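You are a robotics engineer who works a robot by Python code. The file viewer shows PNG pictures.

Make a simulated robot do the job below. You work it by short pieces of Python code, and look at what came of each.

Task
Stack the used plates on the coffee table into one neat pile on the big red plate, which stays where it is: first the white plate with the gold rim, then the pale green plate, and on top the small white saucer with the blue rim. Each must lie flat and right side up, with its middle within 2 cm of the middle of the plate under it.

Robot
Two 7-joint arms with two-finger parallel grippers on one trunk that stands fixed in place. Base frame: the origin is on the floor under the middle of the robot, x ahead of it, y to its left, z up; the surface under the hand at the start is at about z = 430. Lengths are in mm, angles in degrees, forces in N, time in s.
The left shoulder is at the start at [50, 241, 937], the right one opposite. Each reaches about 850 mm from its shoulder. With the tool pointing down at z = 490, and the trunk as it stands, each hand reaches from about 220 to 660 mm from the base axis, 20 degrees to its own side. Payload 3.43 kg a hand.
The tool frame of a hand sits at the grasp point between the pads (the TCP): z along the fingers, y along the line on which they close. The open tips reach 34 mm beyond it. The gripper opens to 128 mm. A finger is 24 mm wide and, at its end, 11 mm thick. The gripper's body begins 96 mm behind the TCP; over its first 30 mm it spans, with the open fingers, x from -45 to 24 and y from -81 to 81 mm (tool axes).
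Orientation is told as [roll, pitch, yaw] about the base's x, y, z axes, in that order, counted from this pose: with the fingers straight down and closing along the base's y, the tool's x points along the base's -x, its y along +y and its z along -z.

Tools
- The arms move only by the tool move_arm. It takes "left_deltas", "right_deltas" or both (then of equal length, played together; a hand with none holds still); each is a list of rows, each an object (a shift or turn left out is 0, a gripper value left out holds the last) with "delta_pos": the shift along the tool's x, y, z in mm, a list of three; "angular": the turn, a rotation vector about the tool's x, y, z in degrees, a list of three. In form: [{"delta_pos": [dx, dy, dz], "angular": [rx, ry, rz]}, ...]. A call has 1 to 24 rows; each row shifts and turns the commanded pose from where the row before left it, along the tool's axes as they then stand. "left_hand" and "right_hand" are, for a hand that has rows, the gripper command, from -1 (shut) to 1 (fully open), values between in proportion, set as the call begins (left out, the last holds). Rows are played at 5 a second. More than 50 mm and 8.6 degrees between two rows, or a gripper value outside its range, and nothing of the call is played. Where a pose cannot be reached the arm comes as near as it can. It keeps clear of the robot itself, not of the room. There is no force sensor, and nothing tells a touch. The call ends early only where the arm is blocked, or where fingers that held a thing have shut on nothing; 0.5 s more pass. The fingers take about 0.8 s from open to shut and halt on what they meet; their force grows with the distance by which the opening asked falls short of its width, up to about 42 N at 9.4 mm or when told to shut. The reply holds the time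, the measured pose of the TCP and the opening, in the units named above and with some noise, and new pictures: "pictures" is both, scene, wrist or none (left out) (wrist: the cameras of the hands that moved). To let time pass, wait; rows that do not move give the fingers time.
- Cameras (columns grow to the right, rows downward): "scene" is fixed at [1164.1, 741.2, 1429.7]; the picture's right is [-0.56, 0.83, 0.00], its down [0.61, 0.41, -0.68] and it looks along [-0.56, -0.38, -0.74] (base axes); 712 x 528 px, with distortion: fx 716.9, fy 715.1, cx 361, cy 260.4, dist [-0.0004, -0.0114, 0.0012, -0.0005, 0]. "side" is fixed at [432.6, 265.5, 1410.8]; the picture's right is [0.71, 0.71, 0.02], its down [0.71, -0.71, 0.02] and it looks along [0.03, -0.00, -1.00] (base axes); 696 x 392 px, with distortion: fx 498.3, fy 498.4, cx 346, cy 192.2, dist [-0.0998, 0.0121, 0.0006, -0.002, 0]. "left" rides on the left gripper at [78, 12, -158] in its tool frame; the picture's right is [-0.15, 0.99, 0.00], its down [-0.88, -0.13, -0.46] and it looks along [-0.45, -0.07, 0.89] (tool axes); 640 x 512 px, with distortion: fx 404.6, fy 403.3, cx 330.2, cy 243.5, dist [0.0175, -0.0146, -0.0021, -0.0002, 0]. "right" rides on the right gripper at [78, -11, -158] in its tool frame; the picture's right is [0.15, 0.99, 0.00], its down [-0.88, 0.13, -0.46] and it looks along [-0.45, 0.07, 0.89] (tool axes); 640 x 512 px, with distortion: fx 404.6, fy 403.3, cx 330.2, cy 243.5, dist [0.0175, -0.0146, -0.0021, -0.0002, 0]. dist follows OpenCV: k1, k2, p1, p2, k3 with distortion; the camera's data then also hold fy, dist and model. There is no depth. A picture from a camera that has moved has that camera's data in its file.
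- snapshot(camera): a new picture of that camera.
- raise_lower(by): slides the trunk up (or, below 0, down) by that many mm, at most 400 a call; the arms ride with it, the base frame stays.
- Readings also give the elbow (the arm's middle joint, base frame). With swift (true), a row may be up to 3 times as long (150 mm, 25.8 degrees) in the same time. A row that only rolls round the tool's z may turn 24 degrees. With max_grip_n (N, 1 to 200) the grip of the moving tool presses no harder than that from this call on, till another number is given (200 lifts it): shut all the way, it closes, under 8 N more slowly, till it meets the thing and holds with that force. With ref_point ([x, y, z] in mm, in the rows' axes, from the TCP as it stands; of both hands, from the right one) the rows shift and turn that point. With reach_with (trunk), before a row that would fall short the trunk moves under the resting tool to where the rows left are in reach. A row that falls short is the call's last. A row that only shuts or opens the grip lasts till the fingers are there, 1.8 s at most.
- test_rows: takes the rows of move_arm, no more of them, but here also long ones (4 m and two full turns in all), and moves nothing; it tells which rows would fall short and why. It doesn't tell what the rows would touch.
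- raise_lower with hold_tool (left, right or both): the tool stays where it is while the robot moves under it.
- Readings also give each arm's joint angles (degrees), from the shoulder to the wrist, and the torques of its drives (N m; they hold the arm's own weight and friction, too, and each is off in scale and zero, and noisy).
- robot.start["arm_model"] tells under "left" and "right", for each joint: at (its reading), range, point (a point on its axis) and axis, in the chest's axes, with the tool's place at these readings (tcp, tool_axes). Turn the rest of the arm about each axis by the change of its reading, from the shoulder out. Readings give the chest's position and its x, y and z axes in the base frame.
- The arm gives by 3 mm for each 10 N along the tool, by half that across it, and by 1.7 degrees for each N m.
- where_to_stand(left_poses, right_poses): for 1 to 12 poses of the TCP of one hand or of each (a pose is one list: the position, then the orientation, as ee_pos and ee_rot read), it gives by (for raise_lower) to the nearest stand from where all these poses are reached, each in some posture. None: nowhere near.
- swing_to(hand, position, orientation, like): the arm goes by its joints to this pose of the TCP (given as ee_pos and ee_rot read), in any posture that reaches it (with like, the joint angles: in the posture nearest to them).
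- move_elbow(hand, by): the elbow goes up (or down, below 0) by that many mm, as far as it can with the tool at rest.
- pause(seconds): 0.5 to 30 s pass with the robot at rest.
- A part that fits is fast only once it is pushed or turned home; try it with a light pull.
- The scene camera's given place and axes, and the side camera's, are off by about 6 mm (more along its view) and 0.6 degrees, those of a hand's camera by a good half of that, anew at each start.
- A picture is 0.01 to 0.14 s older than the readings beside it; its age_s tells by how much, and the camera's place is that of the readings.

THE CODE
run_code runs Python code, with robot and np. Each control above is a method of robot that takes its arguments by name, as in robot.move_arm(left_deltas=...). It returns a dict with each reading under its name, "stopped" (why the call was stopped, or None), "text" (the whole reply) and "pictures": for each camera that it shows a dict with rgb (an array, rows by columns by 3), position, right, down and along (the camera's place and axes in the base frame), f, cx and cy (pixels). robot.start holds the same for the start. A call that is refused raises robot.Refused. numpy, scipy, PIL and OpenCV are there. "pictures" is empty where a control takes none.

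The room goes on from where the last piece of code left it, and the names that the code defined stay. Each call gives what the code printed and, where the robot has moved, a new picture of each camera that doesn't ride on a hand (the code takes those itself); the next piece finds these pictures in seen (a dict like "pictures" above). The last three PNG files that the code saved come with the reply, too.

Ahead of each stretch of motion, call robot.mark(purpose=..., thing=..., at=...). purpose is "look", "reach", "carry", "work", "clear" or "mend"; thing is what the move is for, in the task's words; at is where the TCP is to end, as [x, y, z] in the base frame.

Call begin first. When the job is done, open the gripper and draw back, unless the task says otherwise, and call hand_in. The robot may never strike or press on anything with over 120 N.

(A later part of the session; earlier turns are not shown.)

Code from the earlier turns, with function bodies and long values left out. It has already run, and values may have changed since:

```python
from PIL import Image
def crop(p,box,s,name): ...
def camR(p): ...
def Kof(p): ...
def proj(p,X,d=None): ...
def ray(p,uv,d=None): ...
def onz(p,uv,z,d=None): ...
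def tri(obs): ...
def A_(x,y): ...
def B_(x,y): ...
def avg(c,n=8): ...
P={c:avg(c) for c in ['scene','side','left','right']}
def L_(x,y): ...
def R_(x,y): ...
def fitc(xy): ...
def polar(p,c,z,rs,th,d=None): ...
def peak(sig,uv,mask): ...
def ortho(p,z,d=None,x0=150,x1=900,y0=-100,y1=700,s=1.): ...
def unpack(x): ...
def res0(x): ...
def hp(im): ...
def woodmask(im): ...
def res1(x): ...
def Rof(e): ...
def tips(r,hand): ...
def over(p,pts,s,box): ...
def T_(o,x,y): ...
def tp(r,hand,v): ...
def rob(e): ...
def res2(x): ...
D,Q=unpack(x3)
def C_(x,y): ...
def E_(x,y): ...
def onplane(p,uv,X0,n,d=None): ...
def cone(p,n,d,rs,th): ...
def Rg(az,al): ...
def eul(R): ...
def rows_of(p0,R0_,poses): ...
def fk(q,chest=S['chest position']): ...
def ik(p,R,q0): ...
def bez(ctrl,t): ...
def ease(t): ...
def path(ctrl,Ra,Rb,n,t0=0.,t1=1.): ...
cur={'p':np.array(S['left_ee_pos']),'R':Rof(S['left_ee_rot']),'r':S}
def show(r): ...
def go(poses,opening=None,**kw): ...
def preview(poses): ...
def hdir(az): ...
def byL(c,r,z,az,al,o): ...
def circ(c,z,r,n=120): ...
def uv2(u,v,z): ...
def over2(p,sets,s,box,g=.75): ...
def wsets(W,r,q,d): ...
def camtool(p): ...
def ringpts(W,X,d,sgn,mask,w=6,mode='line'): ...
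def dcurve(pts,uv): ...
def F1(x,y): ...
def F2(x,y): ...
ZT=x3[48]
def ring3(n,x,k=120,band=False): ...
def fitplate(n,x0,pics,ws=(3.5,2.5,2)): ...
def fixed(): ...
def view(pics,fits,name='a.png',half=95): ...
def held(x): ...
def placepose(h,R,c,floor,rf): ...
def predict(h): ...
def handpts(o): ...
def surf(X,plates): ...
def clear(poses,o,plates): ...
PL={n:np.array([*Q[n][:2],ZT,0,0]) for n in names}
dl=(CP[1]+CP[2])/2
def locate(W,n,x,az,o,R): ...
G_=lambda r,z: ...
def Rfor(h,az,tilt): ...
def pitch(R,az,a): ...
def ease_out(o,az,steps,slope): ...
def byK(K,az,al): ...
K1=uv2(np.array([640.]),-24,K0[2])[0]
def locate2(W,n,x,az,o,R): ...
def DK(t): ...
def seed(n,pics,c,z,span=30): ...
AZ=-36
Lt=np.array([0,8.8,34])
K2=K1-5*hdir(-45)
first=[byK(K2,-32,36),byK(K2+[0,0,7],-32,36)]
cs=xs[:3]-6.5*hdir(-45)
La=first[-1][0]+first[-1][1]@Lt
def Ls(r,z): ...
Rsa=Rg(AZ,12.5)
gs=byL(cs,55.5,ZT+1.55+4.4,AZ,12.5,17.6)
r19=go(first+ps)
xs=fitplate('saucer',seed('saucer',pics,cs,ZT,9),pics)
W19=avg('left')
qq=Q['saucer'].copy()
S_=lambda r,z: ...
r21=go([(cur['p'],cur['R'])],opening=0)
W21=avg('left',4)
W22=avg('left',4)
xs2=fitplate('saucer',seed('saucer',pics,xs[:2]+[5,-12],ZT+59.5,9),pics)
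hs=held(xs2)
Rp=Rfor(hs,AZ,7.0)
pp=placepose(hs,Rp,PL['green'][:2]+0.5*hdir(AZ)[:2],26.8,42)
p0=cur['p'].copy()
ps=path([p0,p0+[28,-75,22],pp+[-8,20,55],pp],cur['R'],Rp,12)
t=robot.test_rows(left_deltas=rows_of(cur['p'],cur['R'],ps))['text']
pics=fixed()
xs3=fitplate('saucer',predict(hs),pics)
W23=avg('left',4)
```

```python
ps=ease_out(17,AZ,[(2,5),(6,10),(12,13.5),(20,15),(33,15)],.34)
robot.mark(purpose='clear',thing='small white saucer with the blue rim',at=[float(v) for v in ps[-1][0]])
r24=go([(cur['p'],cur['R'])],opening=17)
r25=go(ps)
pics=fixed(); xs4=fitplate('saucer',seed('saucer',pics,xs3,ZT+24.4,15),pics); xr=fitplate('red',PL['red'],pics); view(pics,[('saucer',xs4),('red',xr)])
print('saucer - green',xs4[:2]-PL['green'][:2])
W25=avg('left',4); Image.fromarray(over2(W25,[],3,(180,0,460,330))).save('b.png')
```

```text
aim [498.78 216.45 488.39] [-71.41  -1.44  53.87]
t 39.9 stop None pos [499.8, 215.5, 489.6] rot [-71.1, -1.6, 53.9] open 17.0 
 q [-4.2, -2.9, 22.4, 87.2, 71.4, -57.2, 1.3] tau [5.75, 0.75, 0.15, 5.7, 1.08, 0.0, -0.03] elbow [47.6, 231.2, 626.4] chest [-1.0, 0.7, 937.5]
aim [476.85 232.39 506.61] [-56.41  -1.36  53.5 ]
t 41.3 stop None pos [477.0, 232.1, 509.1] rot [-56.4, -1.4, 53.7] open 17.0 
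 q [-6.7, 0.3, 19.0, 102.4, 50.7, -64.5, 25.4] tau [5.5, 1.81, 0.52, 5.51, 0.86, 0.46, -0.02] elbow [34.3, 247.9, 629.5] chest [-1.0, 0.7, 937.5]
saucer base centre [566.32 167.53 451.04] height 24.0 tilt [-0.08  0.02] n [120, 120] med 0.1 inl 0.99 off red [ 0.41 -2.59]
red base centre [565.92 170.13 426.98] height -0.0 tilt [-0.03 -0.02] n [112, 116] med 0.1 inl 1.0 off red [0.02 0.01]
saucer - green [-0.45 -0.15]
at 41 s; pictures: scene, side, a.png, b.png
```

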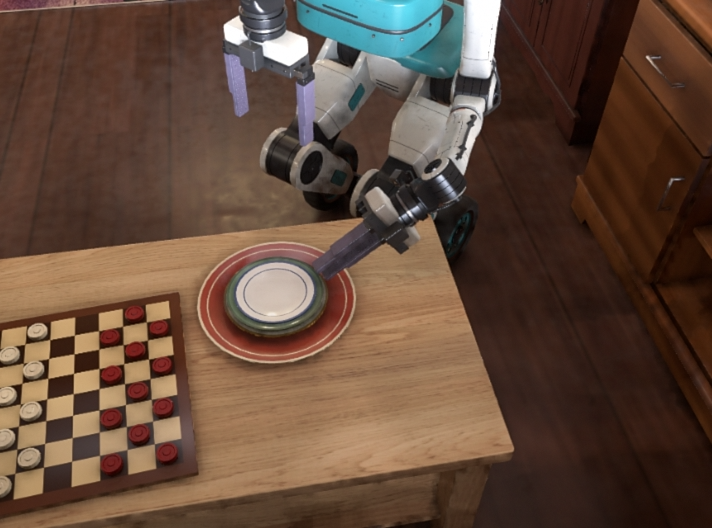

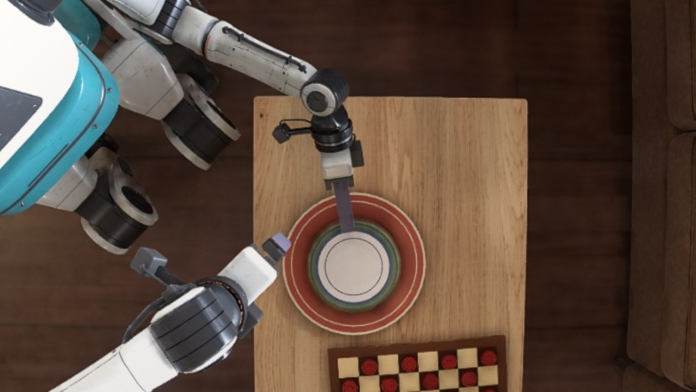

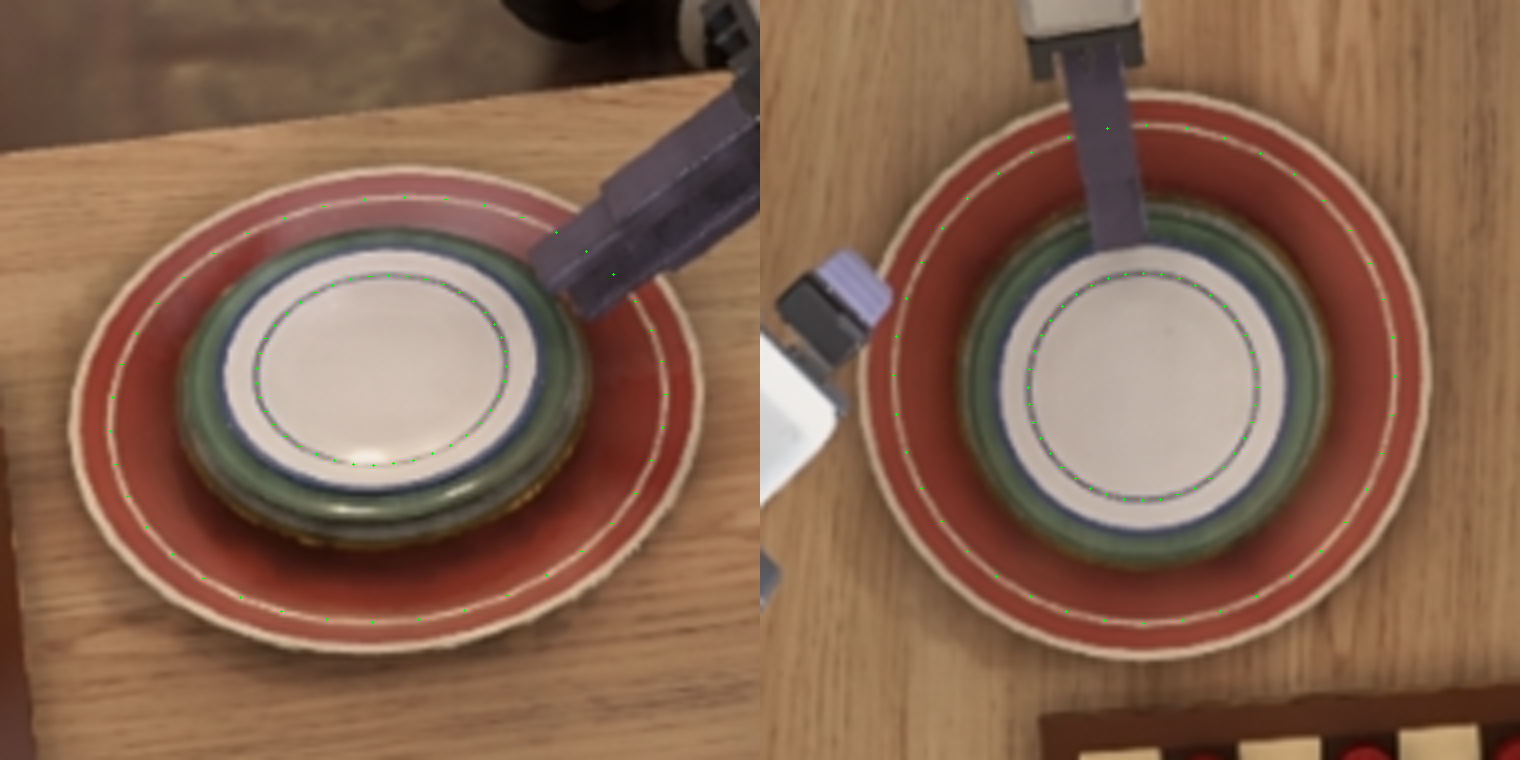

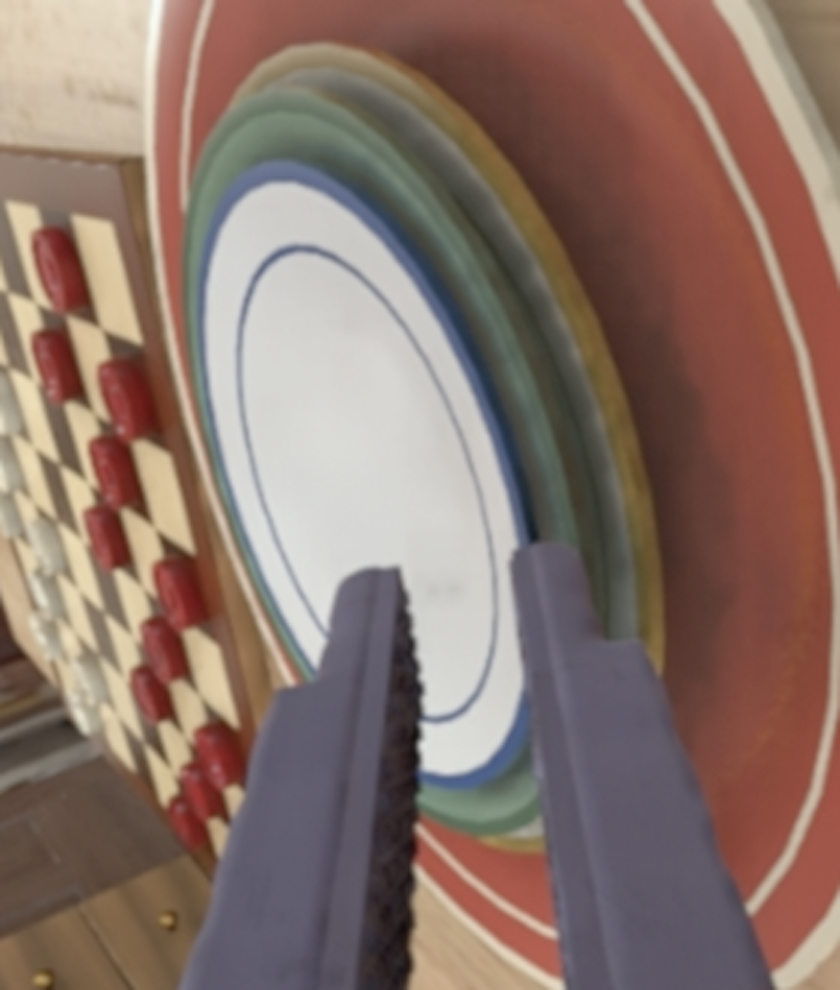

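```python
p0=cur['p'].copy(); R=cur['R']; e=np.array([-95,115,115.])
A=[(p0+e*k,R) for k in (.08,.24,.42)]; B=[(p0+e*k,R) for k in (.6,.82,1)]
t=robot.test_rows(left_deltas=rows_of(cur['p'],cur['R'],A+B))['text']; print(t); assert 'every row' in t
robot.mark(purpose='clear',thing='pile of plates',at=[float(v) for v in p0+e])
go(A); go(B,opening=128)
pics=fixed(); xs5=fitplate('saucer',xs4,pics); xr=fitplate('red',PL['red'],pics)
ims=[]
for p,d in pics:
    m=proj(p,xs5[:3],d)[0].astype(int)
    ims.append(over2(p,[(proj(p,ring3('white',PL['white'],60,True),d),(255,255,0)),(proj(p,ring3('green',PL['green'],60,True),d),(0,255,255))],5,(m[0]-85,m[1]-85,m[0]+85,m[1]+85),.8))
Image.fromarray(np.hstack(ims)).save('a.png')
Image.fromarray((np.abs(pics[0][0]['img']-P['scene']['img'])*3).clip(0,255).astype(np.uint8)).save('b.png')
```

```text
every row is in reach
aim [436.95 280.69 554.91] [-56.41  -1.36  53.5 ]
t 42.4 stop None pos [439.2, 281.1, 554.4] rot [-56.4, -1.4, 53.8] open 17.0 
 q [-11.5, 5.6, 25.9, 112.3, 57.7, -72.5, 29.3] tau [4.16, 3.02, 0.87, 5.42, 0.86, 0.57, -0.03] elbow [7.3, 279.5, 634.2] chest [-0.9, 0.7, 937.5]
aim [381.85 347.39 621.61] [-56.41  -1.36  53.5 ]
t 43.5 stop None pos [383.3, 348.1, 623.5] rot [-56.3, -1.6, 53.8] open 127.9 
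 q [-17.2, 13.6, 40.2, 121.2, 71.4, -82.8, 33.7] tau [2.74, 5.3, 1.84, 4.66, 0.72, 0.64, -0.08] elbow [-25.3, 328.0, 644.7] chest [-1.0, 0.7, 937.5]
saucer base centre [566.32 167.53 451.04] height 24.0 tilt [-0.08 -0.01] n [120, 120] med 0.1 inl 0.99 off red [ 0.42 -2.59]
red base centre [565.91 170.13 427.  ] height -0.0 tilt [-0.02 -0.  ] n [120, 120] med 0.1 inl 1.0 off red [0.01 0.01]
at 44 s; pictures: scene, side, a.png, b.png
```

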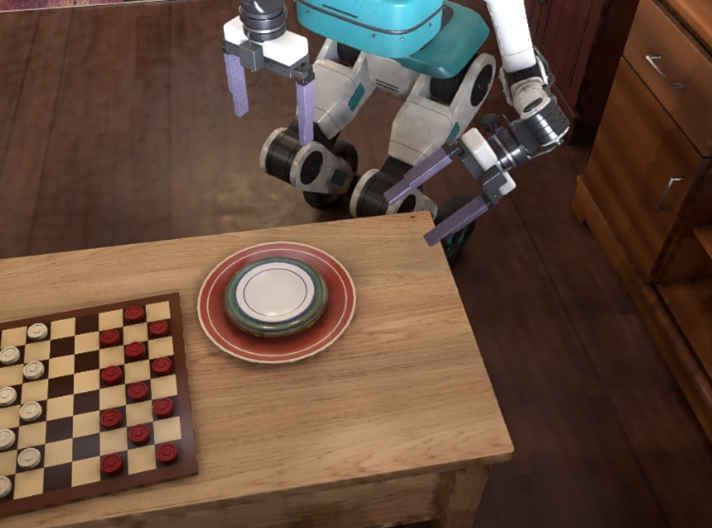

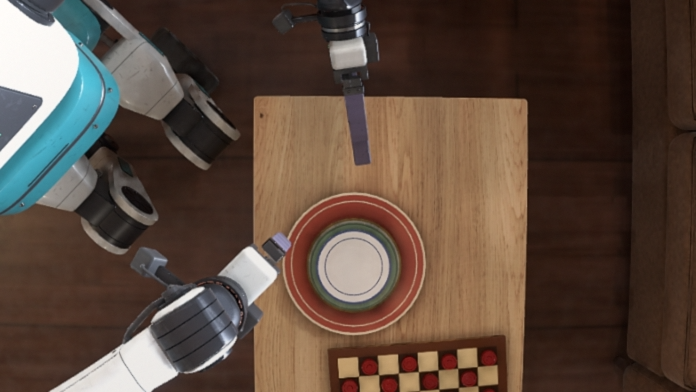

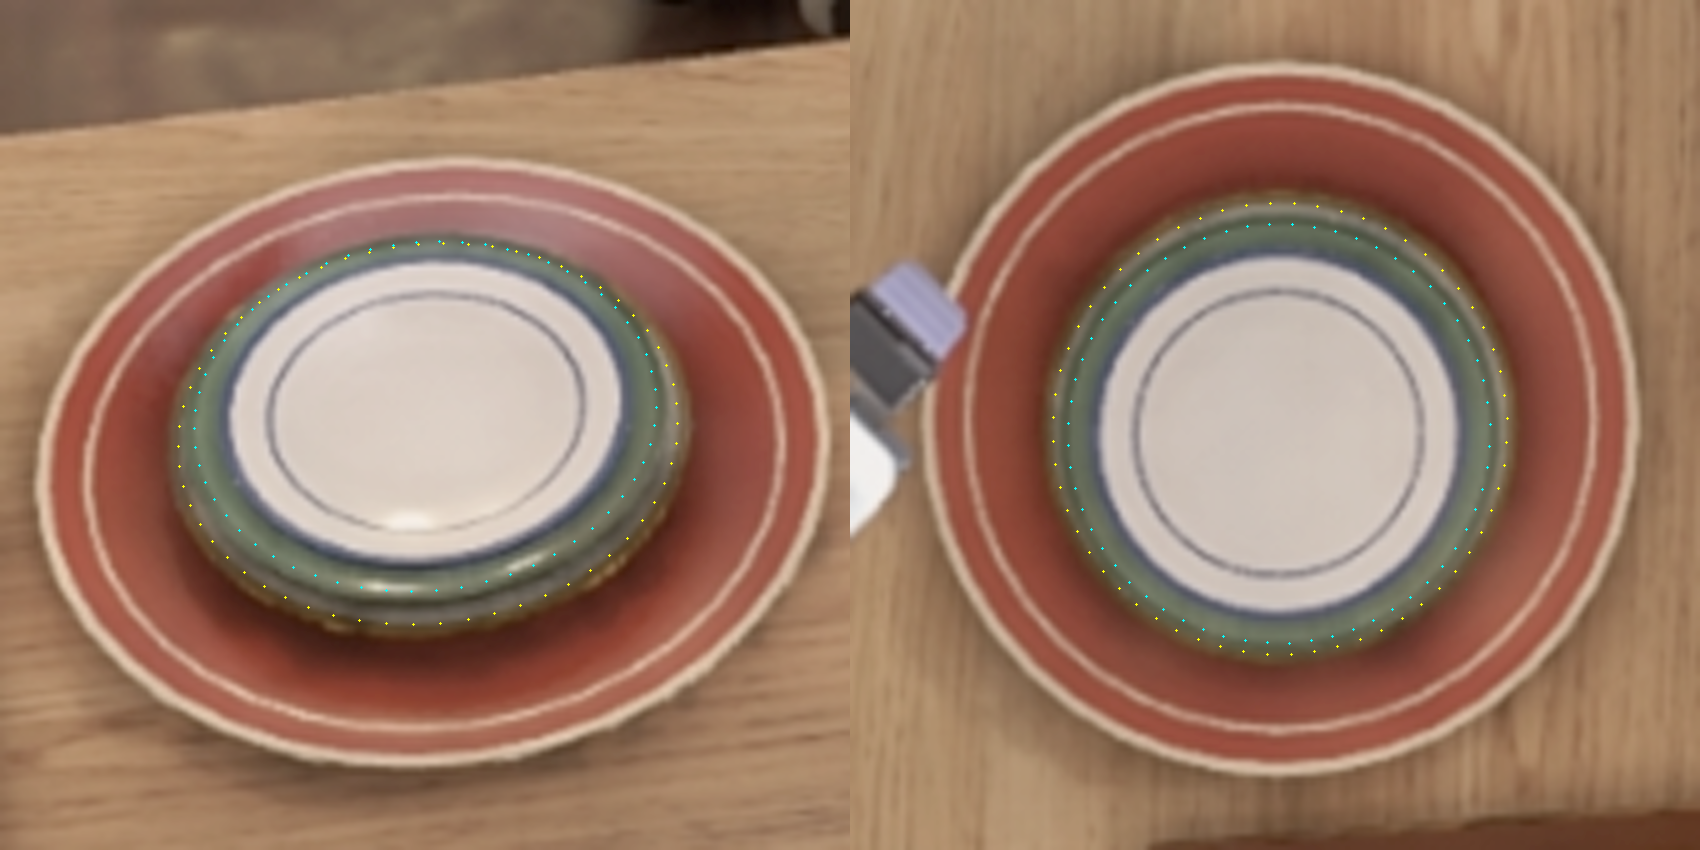

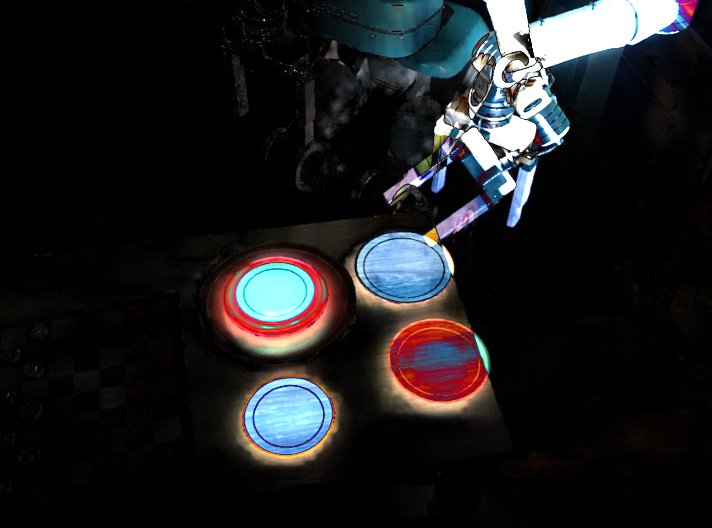

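Request:
hand_in()

```text
Handed in.
```

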